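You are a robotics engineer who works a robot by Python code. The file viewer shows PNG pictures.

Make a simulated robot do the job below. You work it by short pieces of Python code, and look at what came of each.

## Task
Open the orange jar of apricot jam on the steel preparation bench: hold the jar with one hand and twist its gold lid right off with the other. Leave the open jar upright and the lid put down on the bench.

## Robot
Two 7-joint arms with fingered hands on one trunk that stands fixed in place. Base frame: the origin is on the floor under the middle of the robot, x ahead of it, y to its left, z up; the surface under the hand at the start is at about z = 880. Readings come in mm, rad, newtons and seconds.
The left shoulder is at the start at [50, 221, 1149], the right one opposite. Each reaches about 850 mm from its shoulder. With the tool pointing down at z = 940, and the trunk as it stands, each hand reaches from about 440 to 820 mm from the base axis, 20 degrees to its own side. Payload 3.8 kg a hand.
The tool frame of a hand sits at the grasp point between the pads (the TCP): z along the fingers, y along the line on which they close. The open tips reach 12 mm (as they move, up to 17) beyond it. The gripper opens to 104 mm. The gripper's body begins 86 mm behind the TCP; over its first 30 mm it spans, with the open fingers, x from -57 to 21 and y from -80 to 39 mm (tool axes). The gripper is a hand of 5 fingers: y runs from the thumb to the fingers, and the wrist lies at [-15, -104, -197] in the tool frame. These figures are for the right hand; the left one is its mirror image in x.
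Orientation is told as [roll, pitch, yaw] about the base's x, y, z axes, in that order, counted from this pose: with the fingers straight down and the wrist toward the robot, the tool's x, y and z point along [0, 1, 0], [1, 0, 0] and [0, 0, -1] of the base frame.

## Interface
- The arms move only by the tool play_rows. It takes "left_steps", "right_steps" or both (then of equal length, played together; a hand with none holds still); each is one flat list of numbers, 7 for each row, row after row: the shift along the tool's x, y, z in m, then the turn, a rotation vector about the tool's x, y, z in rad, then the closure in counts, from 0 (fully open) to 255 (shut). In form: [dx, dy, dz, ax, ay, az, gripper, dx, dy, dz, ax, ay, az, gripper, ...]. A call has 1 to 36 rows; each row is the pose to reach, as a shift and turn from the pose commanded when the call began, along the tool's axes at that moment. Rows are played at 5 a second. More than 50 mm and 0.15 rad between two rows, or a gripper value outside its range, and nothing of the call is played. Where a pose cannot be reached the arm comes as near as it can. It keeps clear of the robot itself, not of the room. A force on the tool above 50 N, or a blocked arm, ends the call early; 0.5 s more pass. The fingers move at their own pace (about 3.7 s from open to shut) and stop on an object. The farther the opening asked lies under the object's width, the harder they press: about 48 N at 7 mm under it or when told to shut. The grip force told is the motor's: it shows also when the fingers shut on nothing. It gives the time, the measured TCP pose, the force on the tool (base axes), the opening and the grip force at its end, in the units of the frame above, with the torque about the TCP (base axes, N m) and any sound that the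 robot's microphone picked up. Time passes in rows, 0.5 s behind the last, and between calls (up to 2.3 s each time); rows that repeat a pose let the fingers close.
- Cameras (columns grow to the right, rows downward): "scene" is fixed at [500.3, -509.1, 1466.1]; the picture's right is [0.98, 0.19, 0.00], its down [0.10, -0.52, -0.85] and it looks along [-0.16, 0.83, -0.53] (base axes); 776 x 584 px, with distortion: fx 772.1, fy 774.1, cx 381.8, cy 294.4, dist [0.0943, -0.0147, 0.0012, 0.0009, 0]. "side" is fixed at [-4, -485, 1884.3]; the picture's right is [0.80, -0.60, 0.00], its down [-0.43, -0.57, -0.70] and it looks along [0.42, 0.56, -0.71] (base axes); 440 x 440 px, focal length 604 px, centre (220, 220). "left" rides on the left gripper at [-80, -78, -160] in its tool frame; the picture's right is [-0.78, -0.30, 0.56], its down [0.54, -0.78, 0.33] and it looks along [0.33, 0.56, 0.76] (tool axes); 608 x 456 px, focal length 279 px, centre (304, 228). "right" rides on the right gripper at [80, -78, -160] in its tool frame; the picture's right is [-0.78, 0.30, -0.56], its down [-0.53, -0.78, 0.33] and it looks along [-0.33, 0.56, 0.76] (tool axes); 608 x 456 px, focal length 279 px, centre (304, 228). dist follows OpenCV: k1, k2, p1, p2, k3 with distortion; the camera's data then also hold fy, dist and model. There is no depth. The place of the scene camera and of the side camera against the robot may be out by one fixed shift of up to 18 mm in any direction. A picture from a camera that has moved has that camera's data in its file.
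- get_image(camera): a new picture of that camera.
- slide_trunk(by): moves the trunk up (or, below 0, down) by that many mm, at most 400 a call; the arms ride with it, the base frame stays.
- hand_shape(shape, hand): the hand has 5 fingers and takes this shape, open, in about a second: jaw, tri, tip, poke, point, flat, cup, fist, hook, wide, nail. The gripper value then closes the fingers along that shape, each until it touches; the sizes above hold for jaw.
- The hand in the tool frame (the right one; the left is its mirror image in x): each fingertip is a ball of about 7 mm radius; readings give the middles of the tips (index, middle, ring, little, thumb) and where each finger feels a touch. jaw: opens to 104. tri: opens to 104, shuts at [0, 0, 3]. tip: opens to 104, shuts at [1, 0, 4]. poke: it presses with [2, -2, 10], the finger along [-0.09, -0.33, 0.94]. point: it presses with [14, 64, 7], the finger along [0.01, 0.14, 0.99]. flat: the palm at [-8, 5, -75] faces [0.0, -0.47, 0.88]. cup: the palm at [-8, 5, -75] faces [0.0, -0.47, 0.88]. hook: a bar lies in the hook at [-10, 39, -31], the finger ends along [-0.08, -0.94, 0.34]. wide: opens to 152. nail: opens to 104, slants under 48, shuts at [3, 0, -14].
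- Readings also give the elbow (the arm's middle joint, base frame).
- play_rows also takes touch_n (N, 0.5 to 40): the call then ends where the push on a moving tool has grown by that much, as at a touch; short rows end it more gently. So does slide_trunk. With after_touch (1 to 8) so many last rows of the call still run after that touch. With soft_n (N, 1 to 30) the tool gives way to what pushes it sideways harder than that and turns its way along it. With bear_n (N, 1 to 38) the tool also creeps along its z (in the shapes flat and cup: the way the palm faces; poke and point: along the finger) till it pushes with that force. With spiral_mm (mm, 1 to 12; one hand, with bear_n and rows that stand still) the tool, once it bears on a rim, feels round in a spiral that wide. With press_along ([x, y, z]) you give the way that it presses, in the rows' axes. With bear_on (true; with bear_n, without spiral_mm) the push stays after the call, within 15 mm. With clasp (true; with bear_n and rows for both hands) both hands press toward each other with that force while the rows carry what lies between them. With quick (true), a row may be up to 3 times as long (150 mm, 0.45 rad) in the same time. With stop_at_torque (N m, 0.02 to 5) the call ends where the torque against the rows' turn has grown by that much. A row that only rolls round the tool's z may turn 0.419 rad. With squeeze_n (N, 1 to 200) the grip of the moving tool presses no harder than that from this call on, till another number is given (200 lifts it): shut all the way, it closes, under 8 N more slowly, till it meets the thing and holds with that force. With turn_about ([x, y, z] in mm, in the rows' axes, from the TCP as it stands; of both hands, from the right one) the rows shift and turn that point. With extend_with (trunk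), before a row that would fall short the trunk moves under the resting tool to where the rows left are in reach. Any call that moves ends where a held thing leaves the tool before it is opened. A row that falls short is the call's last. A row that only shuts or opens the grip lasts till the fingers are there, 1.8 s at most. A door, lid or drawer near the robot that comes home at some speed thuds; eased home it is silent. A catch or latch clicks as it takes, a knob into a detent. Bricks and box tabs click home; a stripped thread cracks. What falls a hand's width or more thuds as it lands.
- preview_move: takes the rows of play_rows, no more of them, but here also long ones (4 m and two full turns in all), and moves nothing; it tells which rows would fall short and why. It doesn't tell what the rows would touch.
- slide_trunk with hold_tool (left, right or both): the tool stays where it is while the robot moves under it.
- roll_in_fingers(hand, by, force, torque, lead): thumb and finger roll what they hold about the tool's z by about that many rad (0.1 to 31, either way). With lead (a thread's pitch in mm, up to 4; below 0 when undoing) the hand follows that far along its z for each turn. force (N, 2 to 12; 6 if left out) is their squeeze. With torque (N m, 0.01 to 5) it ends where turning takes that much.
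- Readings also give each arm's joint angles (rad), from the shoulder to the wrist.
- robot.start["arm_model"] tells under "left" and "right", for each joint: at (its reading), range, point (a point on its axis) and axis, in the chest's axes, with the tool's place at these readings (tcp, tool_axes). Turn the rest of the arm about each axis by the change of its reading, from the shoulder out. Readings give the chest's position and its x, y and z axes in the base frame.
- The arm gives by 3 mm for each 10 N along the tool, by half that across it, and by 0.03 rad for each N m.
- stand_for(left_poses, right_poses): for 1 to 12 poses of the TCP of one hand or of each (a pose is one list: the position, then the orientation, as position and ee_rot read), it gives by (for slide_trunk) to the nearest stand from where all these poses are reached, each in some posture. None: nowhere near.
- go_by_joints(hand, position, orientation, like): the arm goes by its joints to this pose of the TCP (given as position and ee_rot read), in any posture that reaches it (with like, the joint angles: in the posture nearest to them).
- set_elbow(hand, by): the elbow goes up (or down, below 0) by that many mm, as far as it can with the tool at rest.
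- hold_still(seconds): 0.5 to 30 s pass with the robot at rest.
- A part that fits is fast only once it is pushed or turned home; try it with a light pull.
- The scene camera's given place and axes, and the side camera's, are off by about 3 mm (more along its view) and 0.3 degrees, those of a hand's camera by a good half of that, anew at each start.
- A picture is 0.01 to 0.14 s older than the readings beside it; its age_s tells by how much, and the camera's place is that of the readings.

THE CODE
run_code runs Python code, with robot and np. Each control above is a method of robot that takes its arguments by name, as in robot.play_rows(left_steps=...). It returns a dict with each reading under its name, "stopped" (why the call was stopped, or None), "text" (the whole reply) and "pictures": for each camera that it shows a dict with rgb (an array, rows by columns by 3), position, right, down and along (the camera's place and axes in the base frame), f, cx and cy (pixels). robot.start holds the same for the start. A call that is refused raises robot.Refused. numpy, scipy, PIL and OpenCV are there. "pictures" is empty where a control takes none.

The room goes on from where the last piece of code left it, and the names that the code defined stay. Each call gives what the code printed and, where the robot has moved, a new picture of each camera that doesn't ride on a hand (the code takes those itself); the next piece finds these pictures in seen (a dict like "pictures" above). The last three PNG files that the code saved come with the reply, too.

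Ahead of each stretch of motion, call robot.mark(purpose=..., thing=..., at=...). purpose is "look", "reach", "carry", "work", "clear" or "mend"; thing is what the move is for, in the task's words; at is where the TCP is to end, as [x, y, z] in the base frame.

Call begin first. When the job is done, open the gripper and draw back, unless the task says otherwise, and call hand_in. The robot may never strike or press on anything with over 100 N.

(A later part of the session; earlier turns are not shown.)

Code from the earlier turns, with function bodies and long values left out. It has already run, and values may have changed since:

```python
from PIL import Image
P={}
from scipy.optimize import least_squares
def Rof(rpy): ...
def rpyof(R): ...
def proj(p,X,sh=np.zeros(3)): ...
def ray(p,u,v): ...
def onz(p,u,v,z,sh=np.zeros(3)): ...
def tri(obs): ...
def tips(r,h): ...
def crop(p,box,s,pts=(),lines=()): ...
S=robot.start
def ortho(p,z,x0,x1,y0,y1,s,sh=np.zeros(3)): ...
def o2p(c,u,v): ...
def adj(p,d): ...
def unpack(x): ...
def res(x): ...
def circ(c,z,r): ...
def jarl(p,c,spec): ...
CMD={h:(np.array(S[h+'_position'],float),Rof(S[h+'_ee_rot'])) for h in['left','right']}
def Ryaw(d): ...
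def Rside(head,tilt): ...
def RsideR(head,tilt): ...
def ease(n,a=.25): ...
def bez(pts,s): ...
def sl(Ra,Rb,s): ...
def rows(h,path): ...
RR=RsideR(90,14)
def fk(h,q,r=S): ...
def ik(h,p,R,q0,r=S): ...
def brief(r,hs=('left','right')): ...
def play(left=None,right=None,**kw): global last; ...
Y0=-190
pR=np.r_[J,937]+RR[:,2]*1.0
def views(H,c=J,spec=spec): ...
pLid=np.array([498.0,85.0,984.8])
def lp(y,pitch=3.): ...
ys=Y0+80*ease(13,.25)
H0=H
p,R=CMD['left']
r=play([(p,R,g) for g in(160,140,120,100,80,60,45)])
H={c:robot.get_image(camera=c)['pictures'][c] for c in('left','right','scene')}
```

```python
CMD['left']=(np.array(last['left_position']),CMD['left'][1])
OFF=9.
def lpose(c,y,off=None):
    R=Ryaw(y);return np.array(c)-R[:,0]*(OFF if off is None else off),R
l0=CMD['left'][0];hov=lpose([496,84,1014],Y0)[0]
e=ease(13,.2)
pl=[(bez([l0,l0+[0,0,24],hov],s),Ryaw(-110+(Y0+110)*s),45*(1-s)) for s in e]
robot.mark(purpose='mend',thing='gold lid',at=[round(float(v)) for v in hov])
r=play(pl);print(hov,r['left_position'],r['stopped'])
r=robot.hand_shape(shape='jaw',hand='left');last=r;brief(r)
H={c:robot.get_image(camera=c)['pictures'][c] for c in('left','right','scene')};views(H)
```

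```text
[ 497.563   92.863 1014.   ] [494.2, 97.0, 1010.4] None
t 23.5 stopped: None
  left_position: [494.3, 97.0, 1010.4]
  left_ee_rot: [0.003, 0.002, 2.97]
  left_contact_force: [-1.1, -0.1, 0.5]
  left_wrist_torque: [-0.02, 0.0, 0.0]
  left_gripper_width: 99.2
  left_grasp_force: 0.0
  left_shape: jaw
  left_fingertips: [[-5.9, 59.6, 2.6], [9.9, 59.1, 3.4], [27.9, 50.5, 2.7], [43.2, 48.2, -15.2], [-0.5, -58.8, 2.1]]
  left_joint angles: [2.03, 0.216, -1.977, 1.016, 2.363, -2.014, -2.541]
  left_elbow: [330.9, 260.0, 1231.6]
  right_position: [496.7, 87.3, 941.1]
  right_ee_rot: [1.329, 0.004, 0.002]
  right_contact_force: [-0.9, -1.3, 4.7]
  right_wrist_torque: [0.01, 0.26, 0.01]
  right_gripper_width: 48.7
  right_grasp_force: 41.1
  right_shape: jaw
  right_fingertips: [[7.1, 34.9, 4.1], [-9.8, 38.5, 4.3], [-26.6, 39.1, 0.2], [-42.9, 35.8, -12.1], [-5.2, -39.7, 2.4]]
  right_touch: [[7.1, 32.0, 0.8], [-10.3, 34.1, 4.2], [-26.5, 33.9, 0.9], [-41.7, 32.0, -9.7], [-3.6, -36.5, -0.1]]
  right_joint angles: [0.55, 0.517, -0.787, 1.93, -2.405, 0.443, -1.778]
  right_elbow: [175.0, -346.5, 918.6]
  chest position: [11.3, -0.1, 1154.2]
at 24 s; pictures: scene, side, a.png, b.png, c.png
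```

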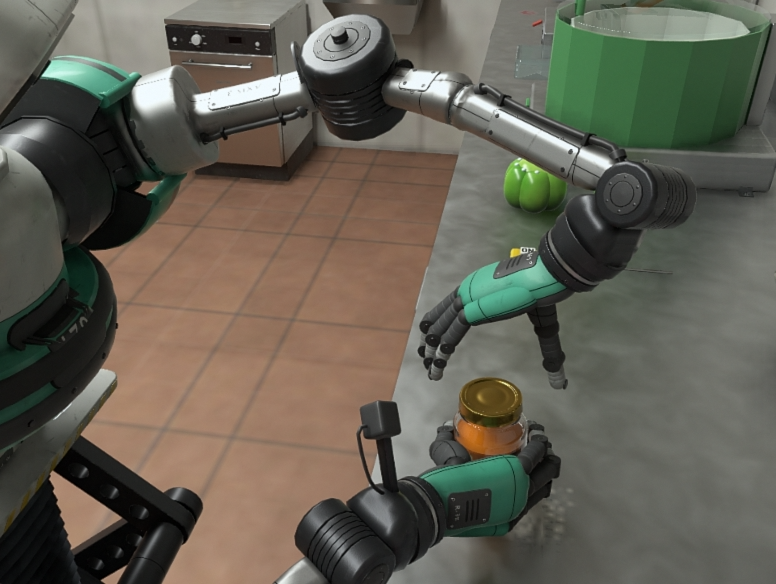

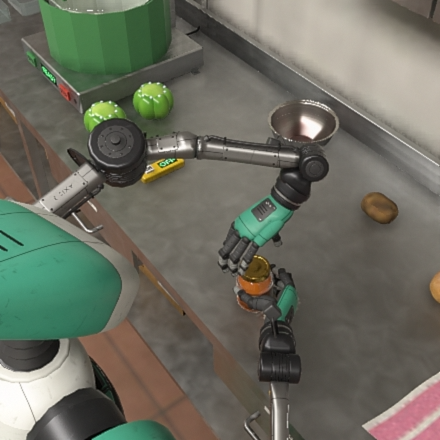

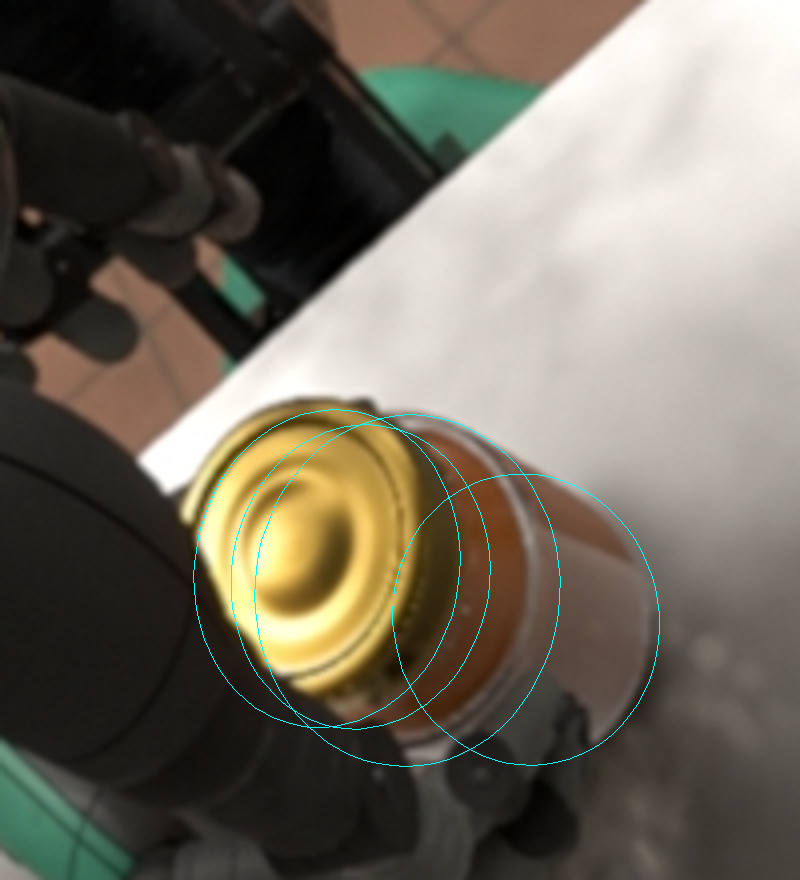

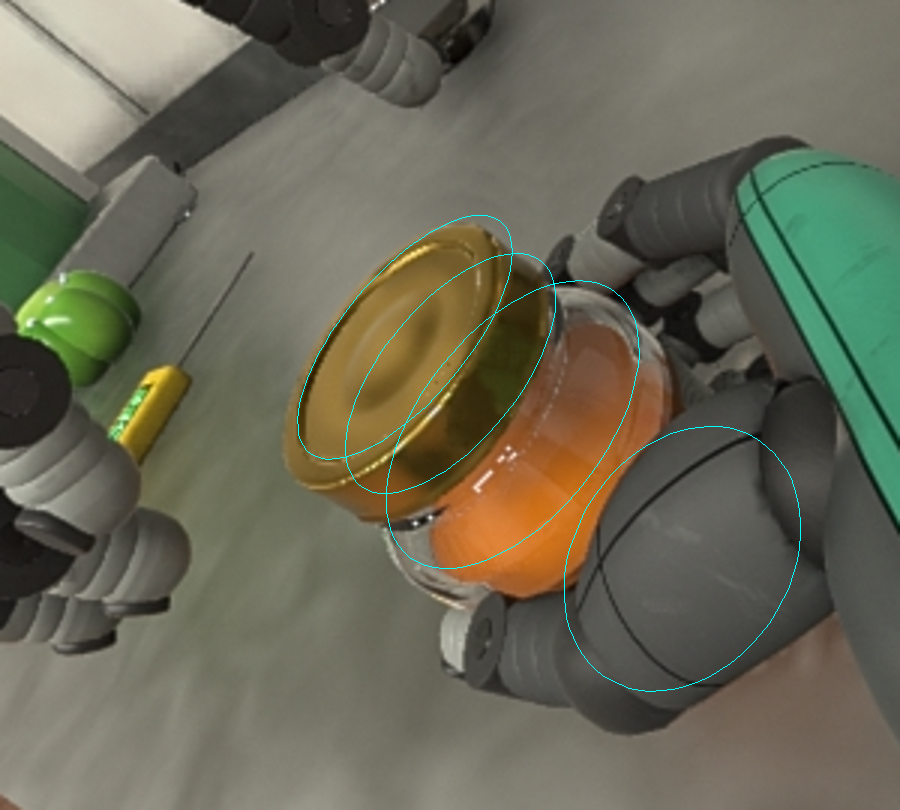

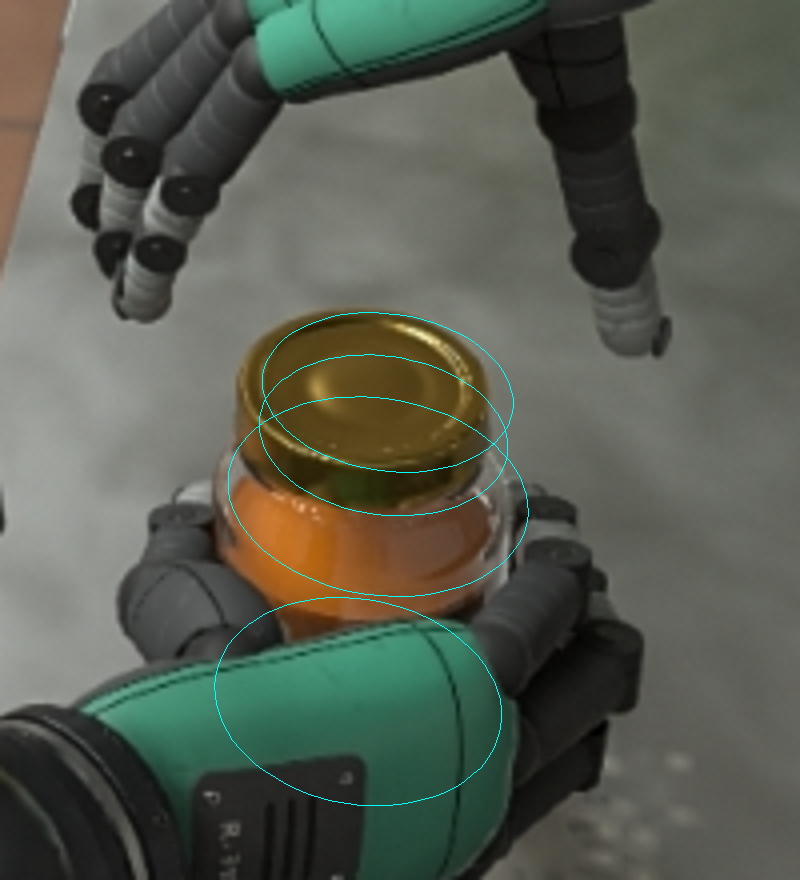

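```python
CMD['left']=(CMD['left'][0]-np.array([2.3,-3.8,1.93]),CMD['left'][1])
C=np.array([497.7,84.7,984.0])
l0=CMD['left'][0];l1=lpose(C,Y0)[0]
gs=[135,120,105,90,75,62,62,75,90,105,120,135,150,160]
pr=[(pR,RR,g) for g in gs]
pl=[(l0+(l1-l0)*s,Ryaw(Y0),66*s) for s in ease(len(gs))]
robot.mark(purpose='mend',thing='orange jar of apricot jam',at=[round(float(v)) for v in pR])
r=play(pl,pr);print(l1);brief(r)
H={c:robot.get_image(camera=c)['pictures'][c] for c in('left','right','scene')};views(H)
```

```text
[499.263  93.563 984.   ]
t 27.6 stopped: None
  left_position: [500.2, 92.0, 983.9]
  left_ee_rot: [0.003, 0.0, 2.97]
  left_contact_force: [-0.7, -0.6, -1.4]
  left_wrist_torque: [0.0, -0.01, 0.0]
  left_gripper_width: 76.1
  left_grasp_force: 0.0
  left_shape: jaw
  left_fingertips: [[-5.8, 45.6, 3.9], [11.5, 45.1, 3.5], [26.8, 46.0, 0.4], [43.0, 46.2, -14.6], [-0.6, -47.3, 2.6]]
  left_joint angles: [1.984, 0.192, -2.007, 0.984, 2.349, -1.974, -2.571]
  left_elbow: [331.8, 252.4, 1216.7]
  right_position: [497.2, 87.2, 940.9]
  right_ee_rot: [1.325, 0.01, 0.002]
  right_contact_force: [-0.1, -1.0, 0.3]
  right_wrist_torque: [-0.09, -0.11, 0.03]
  right_gripper_width: 48.7
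  right_grasp_force: 48.6
  right_shape: jaw
  right_fingertips: [[6.3, 37.7, 4.6], [-11.2, 40.8, 4.1], [-28.8, 40.4, -0.4], [-42.8, 37.8, -12.1], [0.5, -37.3, 3.2]]
  right_touch: [[6.4, 36.3, -1.0], [-11.4, 36.1, 1.5], [-27.6, 35.9, 1.4], [-41.7, 34.7, -8.8], [1.1, -32.8, 1.0]]
  right_joint angles: [0.552, 0.518, -0.789, 1.929, -2.403, 0.447, -1.778]
  right_elbow: [172.7, -348.4, 918.5]
  left joints allow a turn about the tool's z of: [0.524, -2.443]
  right joints allow a turn about the tool's z of: [4.712, -2.443]
  chest position: [10.7, -0.3, 1156.9]
at 28 s; pictures: scene, side, a.png, b.png, c.png
```

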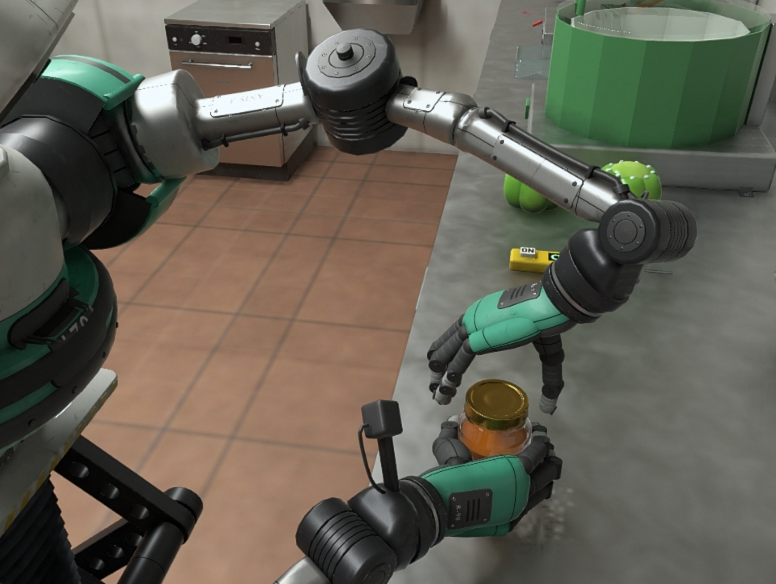

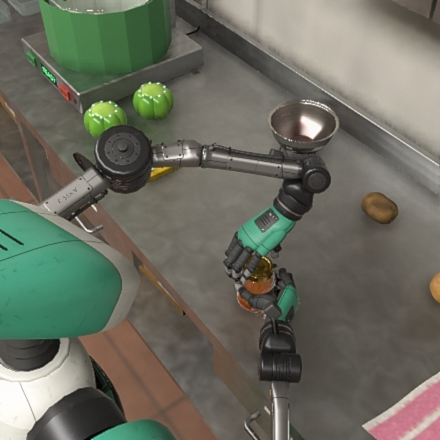

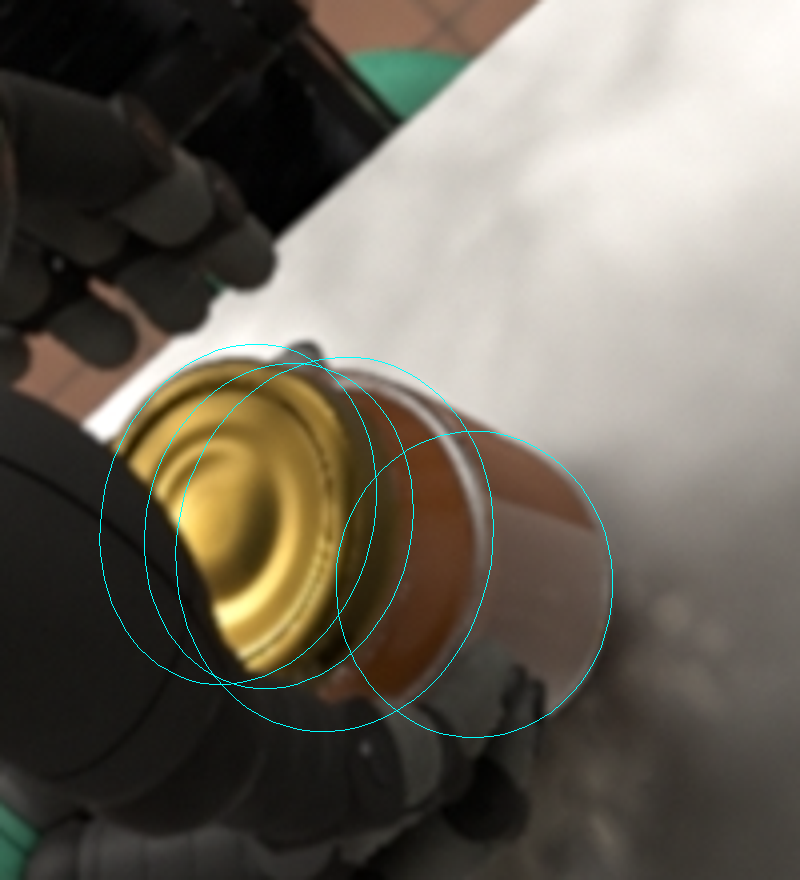

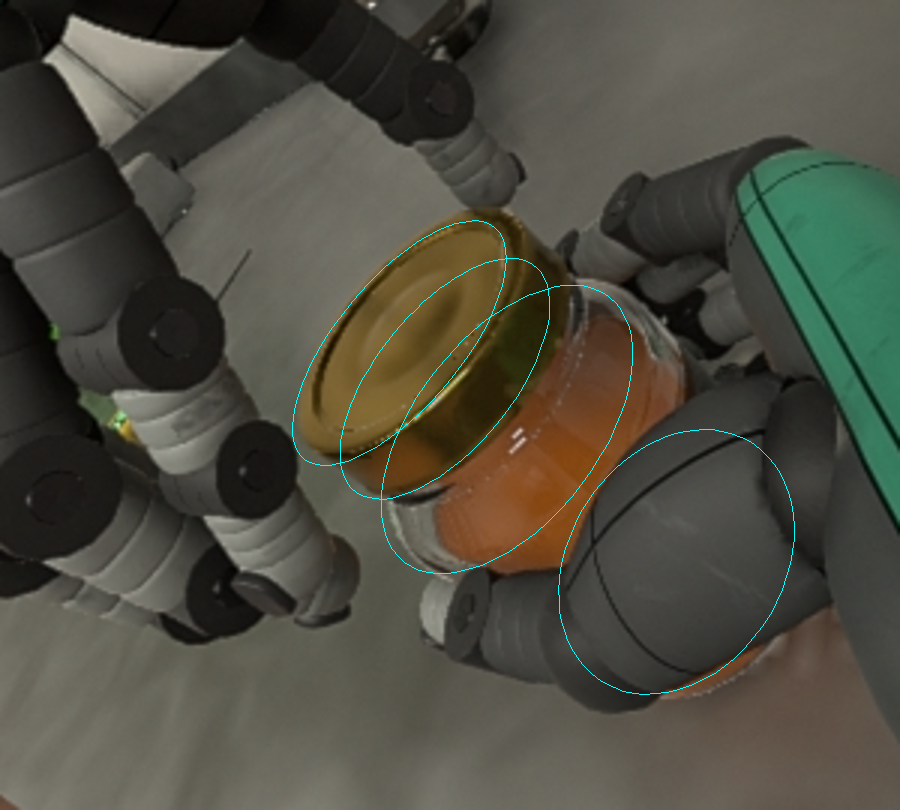

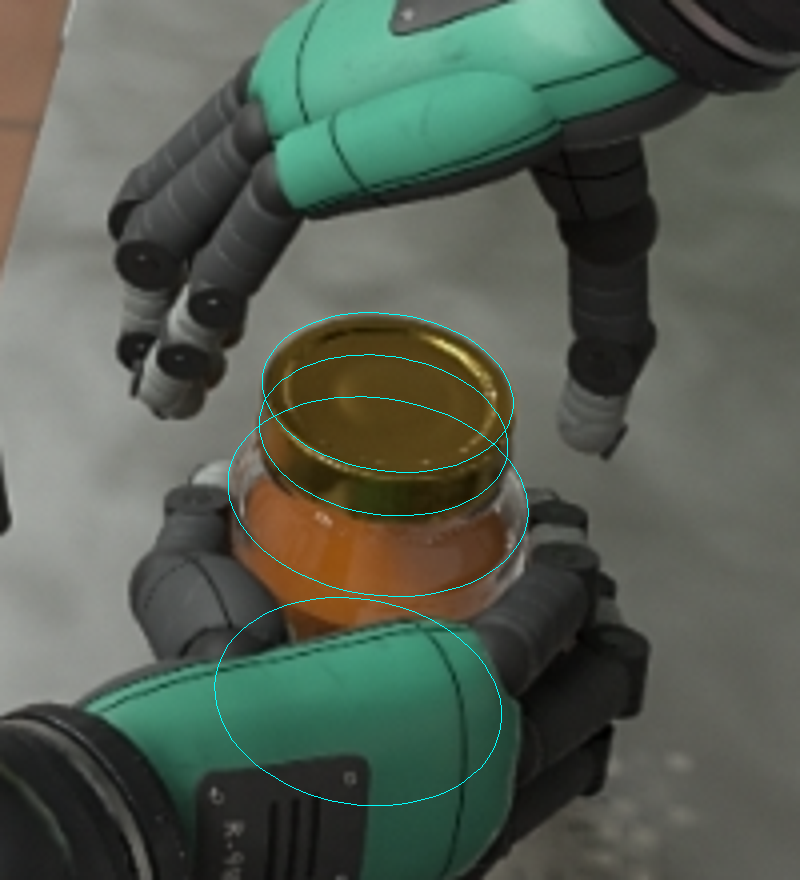

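```python
def short(r):
    print('t',r['t'],r['stopped'],[l for l in r['text'].split('\n') if 'sound' in l.lower() or 'heard' in l.lower()])
    for h in('left','right'):
        print(' ',h,r[h+'_position'],np.degrees(r[h+'_ee_rot']).round(1),'F',r[h+'_contact_force'],'T',r[h+'_wrist_torque'],'w',r[h+'_gripper_width'],r[h+'_grasp_force'])
        print('     tips',r[h+'_fingertips']);print('     touch',r.get(h+'_touch'))
C=np.array([498.7,83.8,984.0])
robot.mark(purpose='reach',thing='gold lid',at=[round(float(v)) for v in lpose(C,Y0)[0]])
r=play([(*lpose(C,Y0),g) for g in(86,105,124,143,162,180,180)]);short(r)
H={c:robot.get_image(camera=c)['pictures'][c] for c in('left','right','scene')};views(H,spec=[])
```

```text
t 30.0 None []
  left [500.7, 92.0, 983.6] [  0.1   0.  170.1] F [2.1, 2.6, 0.4] T [0.07, -0.04, -0.01] w 36.9 47.6
     tips [[-5.0, 27.3, 4.5], [11.8, 34.8, 4.5], [28.7, 32.1, 0.0], [42.8, 26.4, -11.6], [-4.3, -27.9, 3.4]]
     touch [[-3.3, 24.1, 4.3], [12.0, 29.9, 4.8], [26.2, 27.6, -0.4], None, [-2.8, -23.6, 3.9]]
  right [496.6, 86.8, 941.3] [76.   0.7  0.2] F [-1.6, -1.1, -0.2] T [-0.03, -0.08, 0.05] w 48.2 47.8
     tips [[7.3, 36.9, 4.0], [-11.2, 40.8, 4.1], [-27.2, 39.9, 0.0], [-42.2, 38.0, -11.0], [0.5, -37.3, 3.2]]
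     touch [[6.6, 35.4, -1.5], [-10.9, 35.6, 1.8], [-26.6, 36.7, 1.3], [-41.0, 34.1, -9.9], [1.3, -32.8, 0.1]]
at 30 s; pictures: scene, side, a.png, b.png, c.png
```

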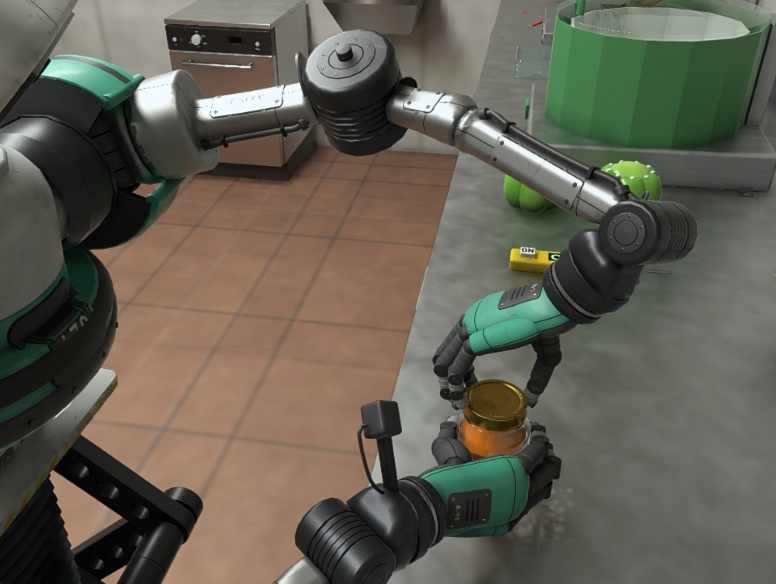

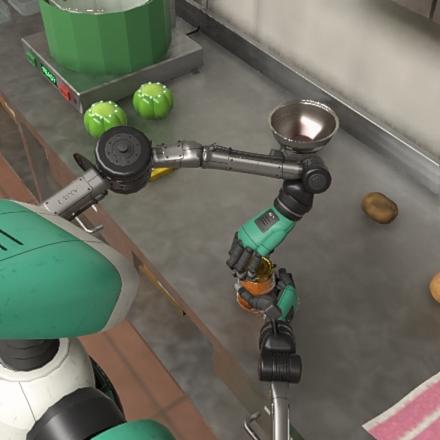

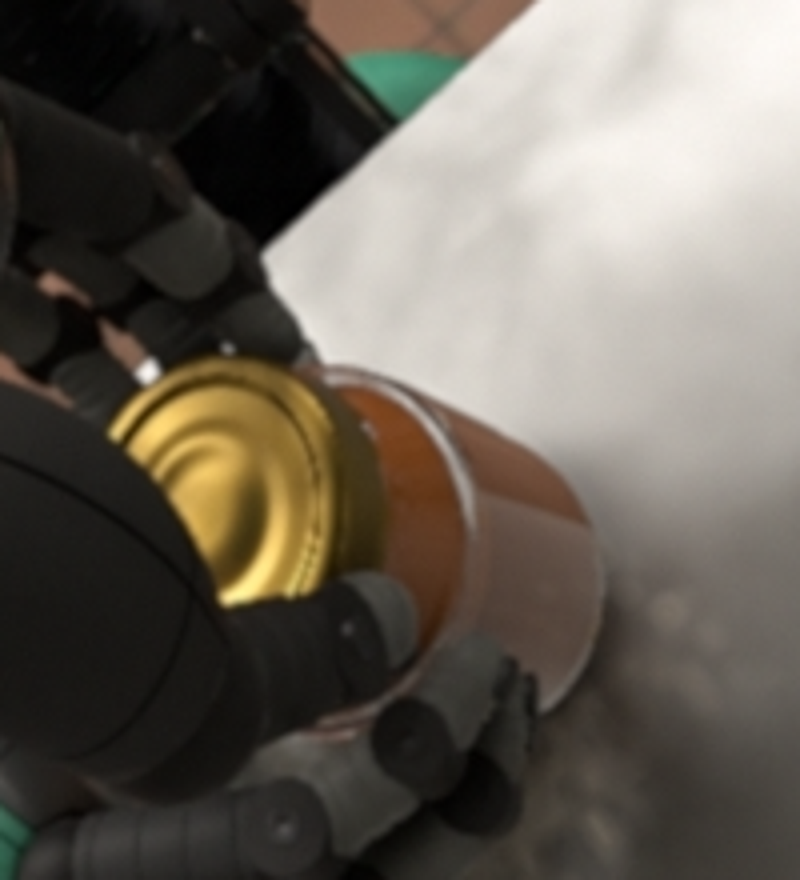

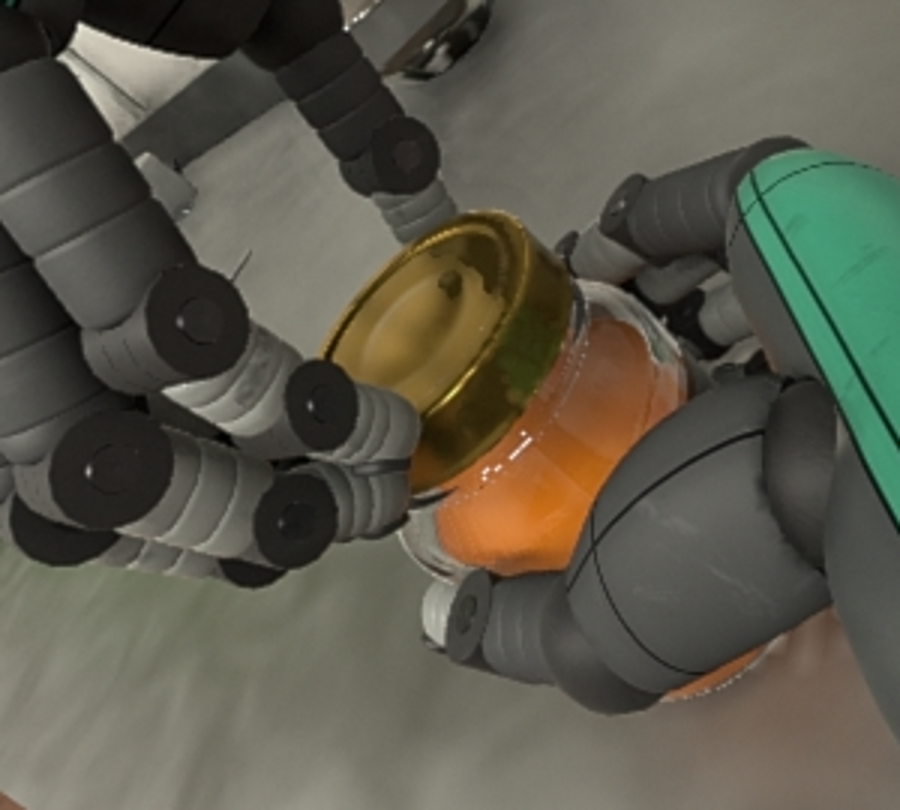

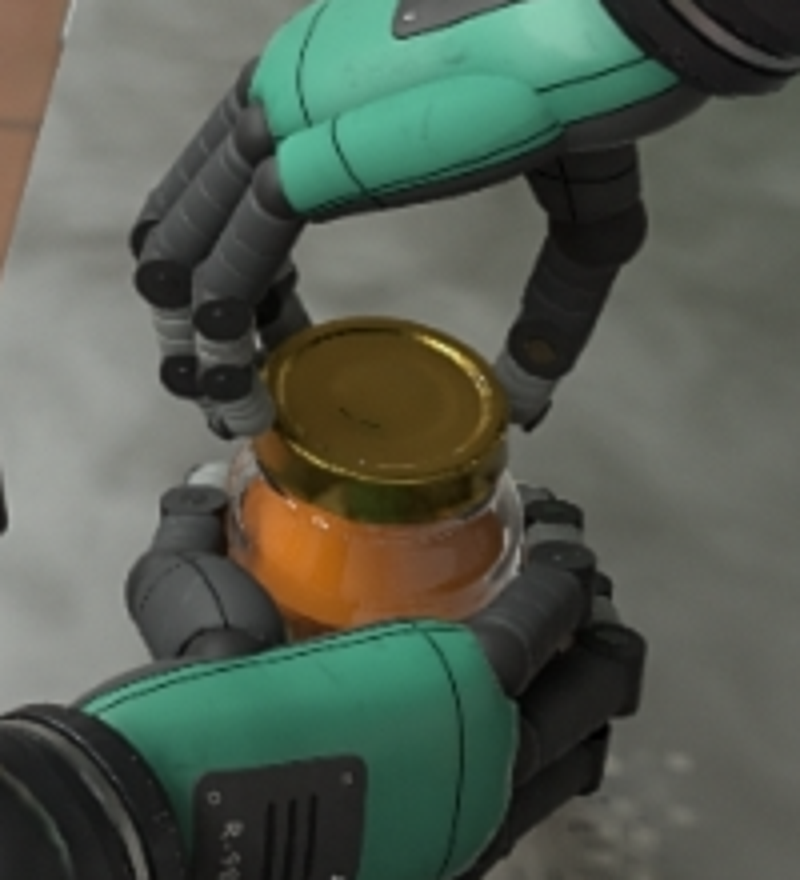

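```python
def lidc(r):
    T=np.array(r['left_fingertips'])[:,:2];to=r.get('left_touch')
    idx=[i for i in(0,1,2,4) if to and to[i] is not None]
    s=least_squares(lambda c:np.linalg.norm(T[idx]-c,axis=1)-34,[12,0]);return s.x,s.fun
print(lidc(last))
robot.mark(purpose='work',thing='gold lid',at=[round(float(v)) for v in lpose(C,Y0+20,14)[0]])
r=play([(*lpose(C,Y0+20*s,9+5*min(1,1.5*s)),190) for s in ease(6)]);short(r);print(lidc(r))
H={c:robot.get_image(camera=c)['pictures'][c] for c in('left','right','scene')};views(H,spec=[])
```

```text
(array([15.318,  0.516]), array([-0.381,  0.464,  0.302,  0.53 ]))
t 31.8 stopped in row 6 (left hand): the held thing left the tool; the commanded pose is now the measured one []
  left [493.1, 98.7, 983.1] [  -0.1   -0.5 -172.1] F [-5.2, 1.9, 0.9] T [-0.02, 0.01, -0.22] w 27.4 0.1
     tips [[-5.7, 20.2, 3.9], [10.8, 21.0, 4.3], [27.8, 22.8, 0.9], [43.2, 22.3, -11.7], [0.6, -25.3, 4.2]]
     touch [None, None, [30.2, 19.0, 1.8], None, None]
  right [503.5, 80.9, 941.4] [76.   0.9  0.2] F [5.6, -2.4, 1.0] T [-0.01, 0.19, 0.09] w 47.9 47.9
     tips [[4.9, 39.1, 4.2], [-11.2, 40.8, 4.1], [-28.2, 41.3, -0.2], [-43.0, 36.8, -11.8], [2.9, -33.5, 3.1]]
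     touch [[4.5, 36.3, 0.5], [-11.5, 36.1, 3.2], [-27.1, 37.5, 1.6], [-41.6, 33.0, -9.6], [3.6, -29.9, 1.0]]
(array([ 8.434, -5.146]), array([-0.]))
at 32 s; pictures: scene, side, a.png, b.png, c.png
```

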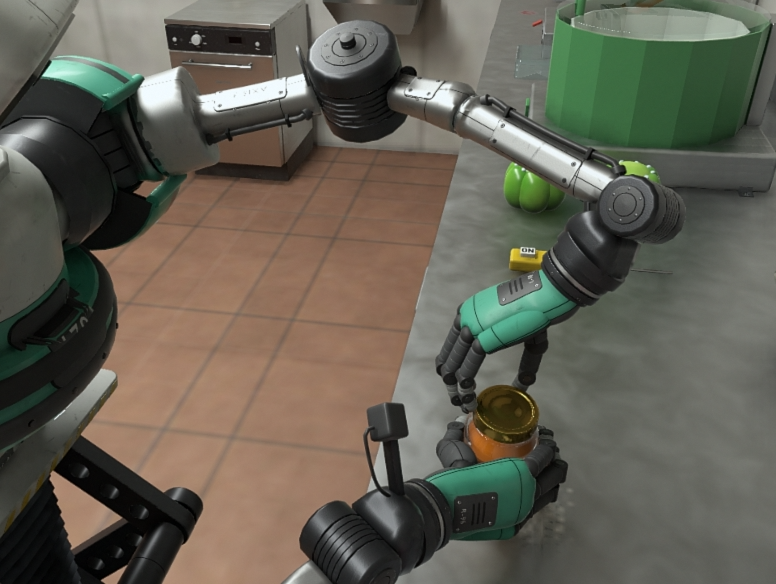

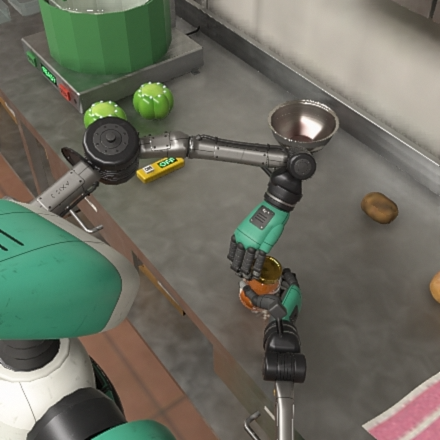

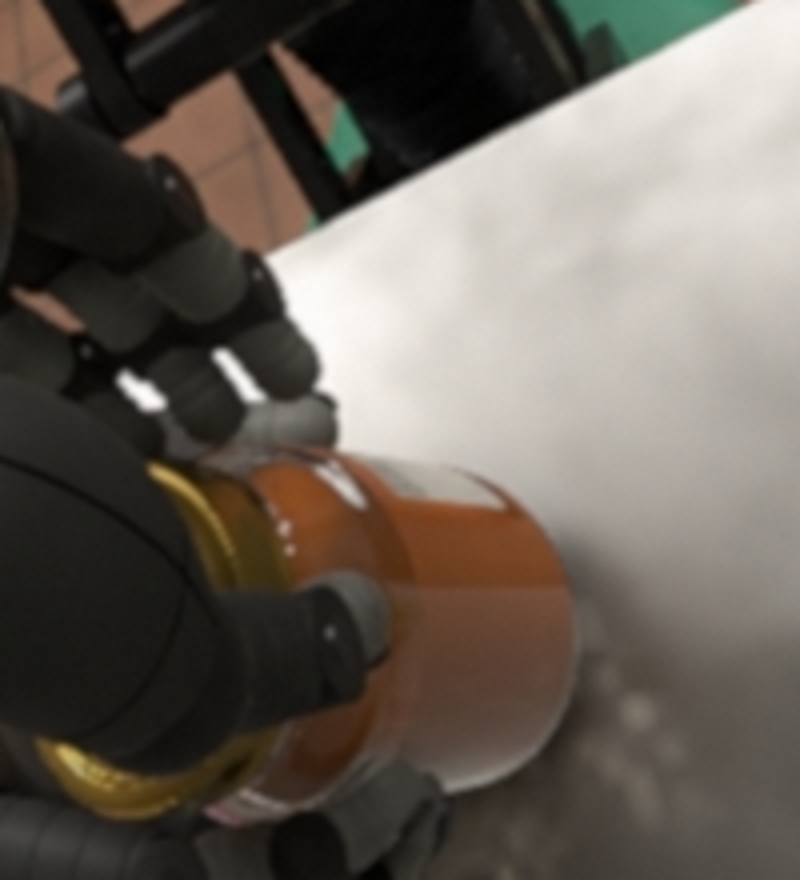

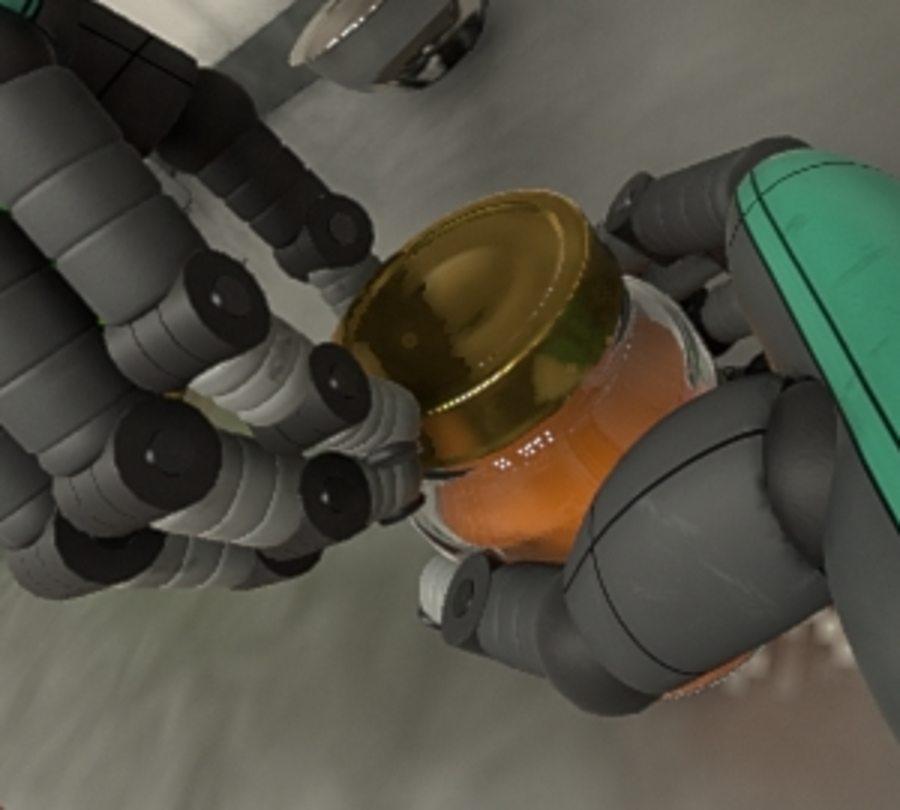

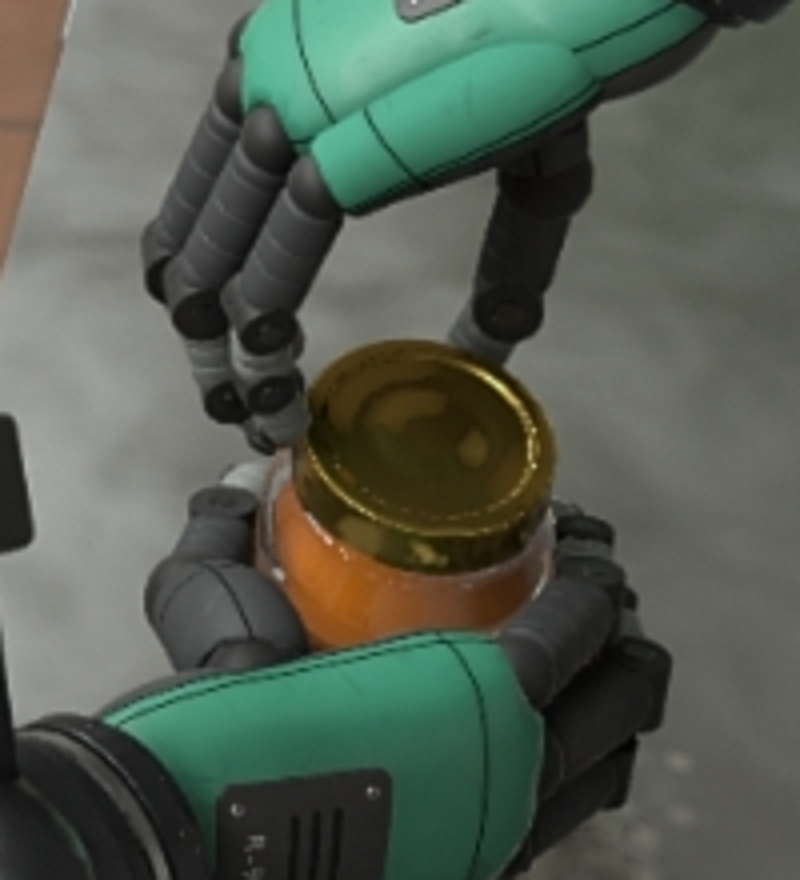

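```python
H2=H
l0,Rl0=CMD['left']
Y0=-188
C=np.array([500.5,81.5,985.5])
l1,Rl1=lpose(C,Y0,6)
CMD['right']=(np.array(last['right_position']),RR)
pR2=CMD['right'][0]
gs=[150,138,126,114,102,90,76,62,62,76,90,105,120,135,150,160]
gl=[170,152,134,116,98,80,66]+[66]*9
ss=np.r_[np.zeros(4),ease(12)]
pl=[(l0+(l1-l0)*s,sl(Rl0,Rl1,s),g) for s,g in zip(ss,gl)]
pr=[(pR2,RR,g) for g in gs]
robot.mark(purpose='mend',thing='orange jar of apricot jam',at=[round(float(v)) for v in pR2])
r=play(pl,pr);print(l1);short(r)
H={c:robot.get_image(camera=c)['pictures'][c] for c in('left','right','scene')};views(H,c=C)
def toolcam(p):
    q=dict(p);P0=P['left'];Rr=Rof(S['left_ee_rot'])
    q['position']=np.array([-80,-78,-160.])
    for k in['right','down','along']:q[k]=Rr.T@P0[k]
    return q
def lidview(p,c,zt):
    q=toolcam(p);return crop(q,(240,200,400,360),5,lines=[proj(q,circ(c,zt,29.)),proj(q,circ(c,zt+13,29.))],pts=proj(q,[c[0],c[1],zt]))
Image.fromarray(np.hstack([lidview(H0['left'],(0,.5),-3.2),lidview(H['left'],(6,0),-1.5)])).save('a.png')
```

```text
[501.335  87.442 985.5  ]
t 37.6 None []
  left [503.0, 87.1, 988.6] [  0.1   0.2 172.7] F [-0.3, -0.3, 0.0] T [-0.02, 0.03, 0.03] w 77.9 0.1
     tips [[-6.0, 45.0, 4.1], [10.9, 44.5, 3.9], [27.9, 45.5, 0.2], [42.8, 47.0, -13.5], [-0.7, -47.7, 3.5]]
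     touch None
  right [501.6, 80.5, 943.1] [76.1  0.6  0.2] F [0.2, 0.3, -0.7] T [-0.03, -0.03, -0.03] w 48.9 47.9
     tips [[6.2, 36.9, 4.9], [-11.4, 39.0, 4.1], [-26.7, 41.0, 0.2], [-41.6, 38.6, -12.2], [2.1, -35.2, 2.7]]
     touch [[6.4, 34.0, 0.9], [-11.0, 34.7, 1.3], [-28.1, 36.6, -1.4], [-42.0, 35.4, -12.7], [0.9, -31.9, -1.9]]
at 38 s; pictures: scene, side, b.png, c.png, a.png
```

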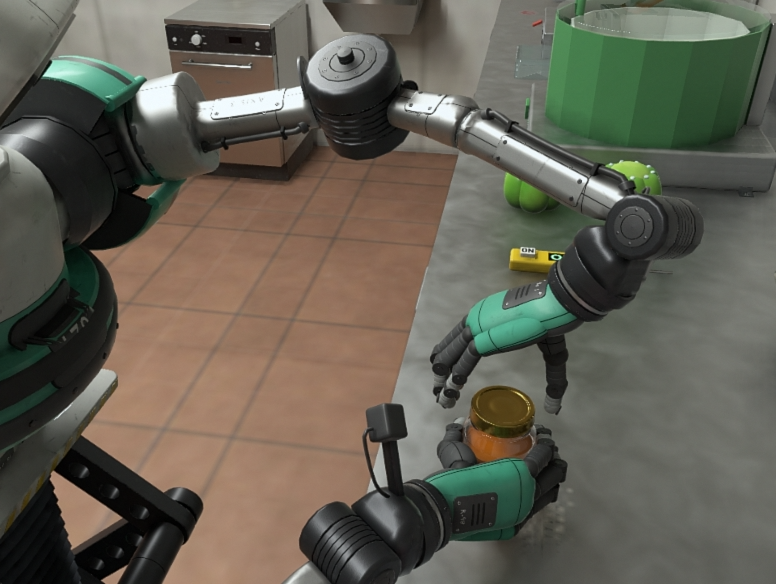

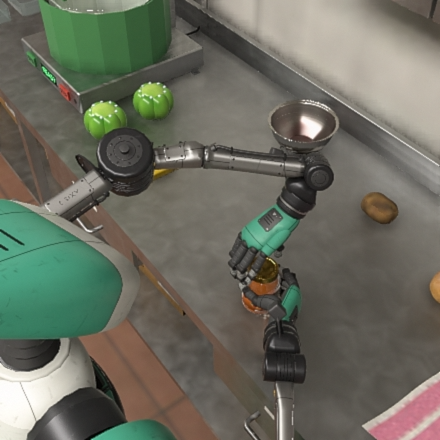

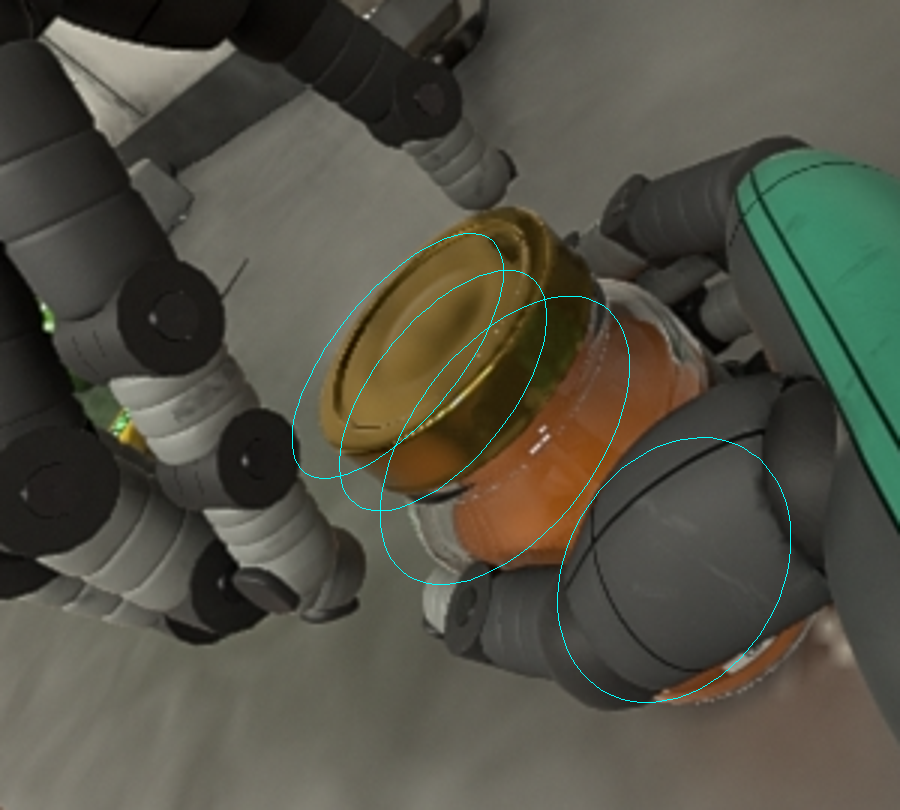

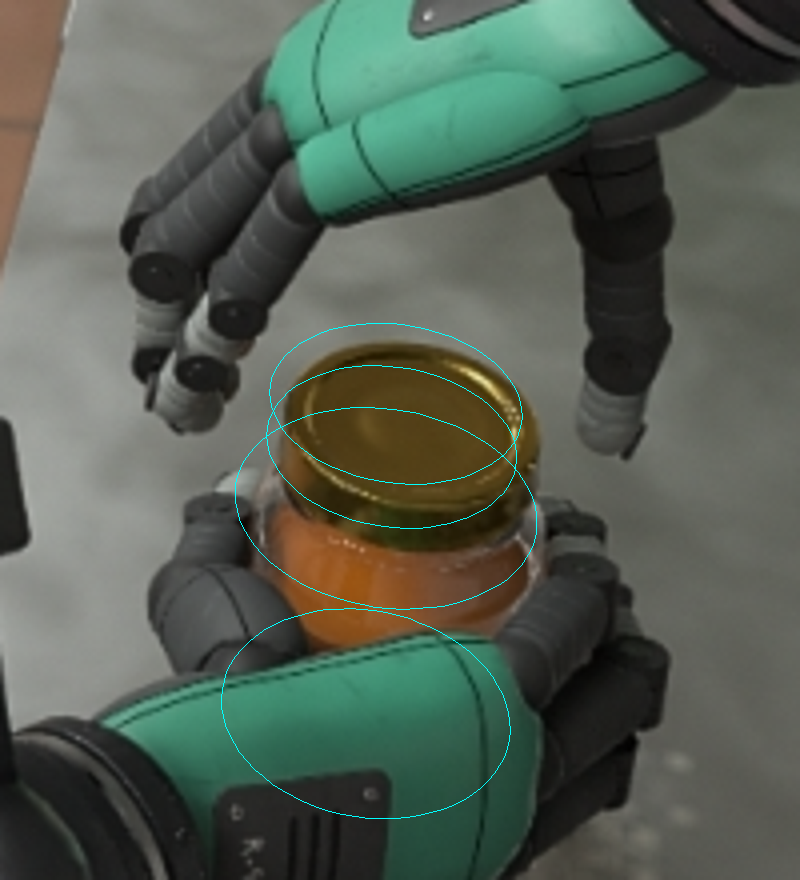

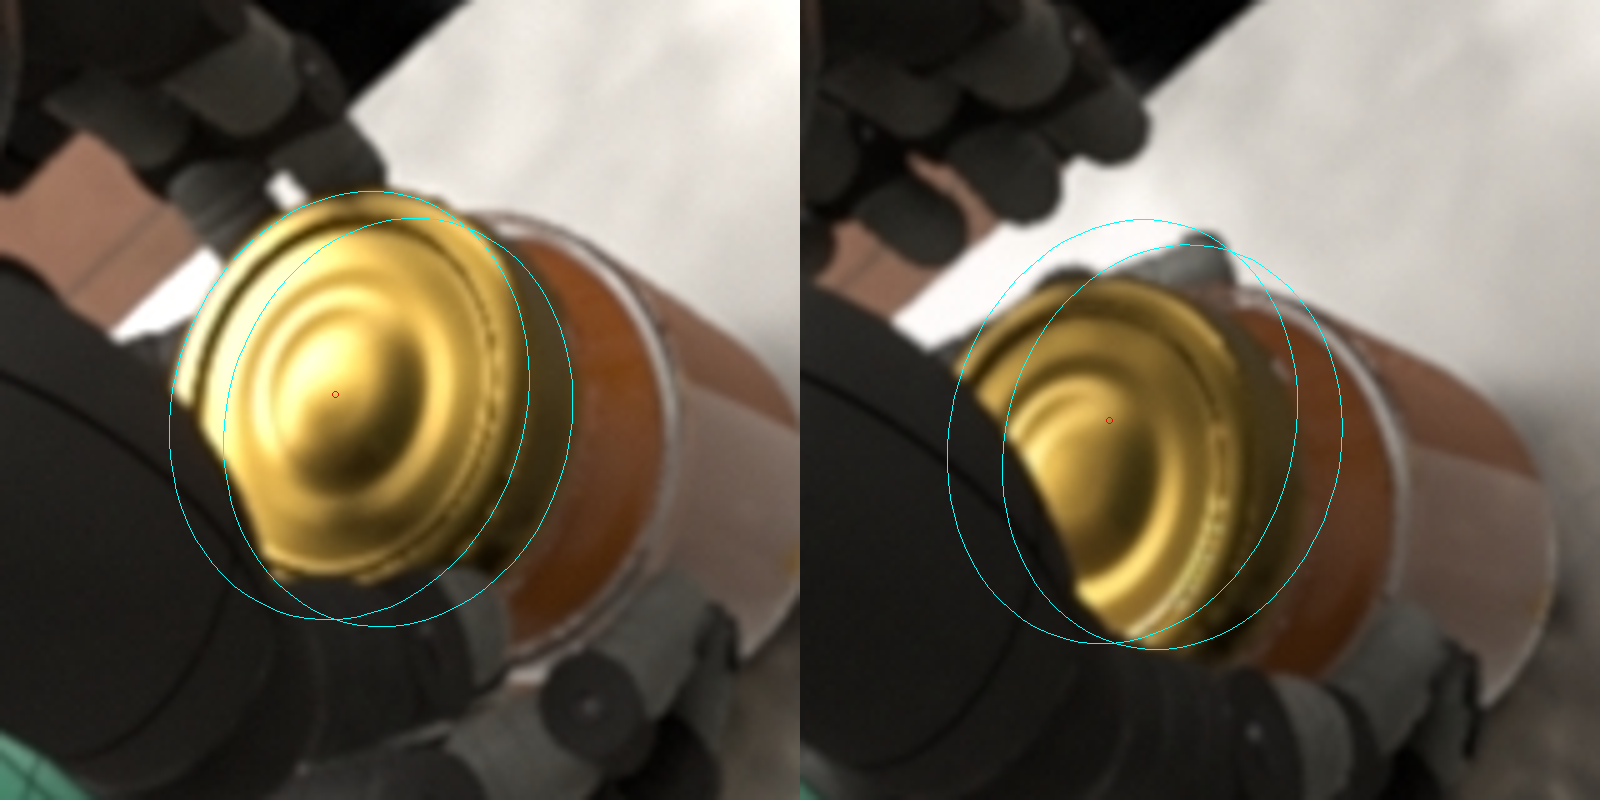

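```python
views(H,c=np.array([504.8,74.0]))
a=Image.open('a.png').copy()
Image.fromarray(np.hstack([np.array(a)[:800],lidview(H['left'],(14.7,-2.3),-0.5)])).save('a.png')
```

```text
at 38 s; pictures: b.png, c.png, a.png
```

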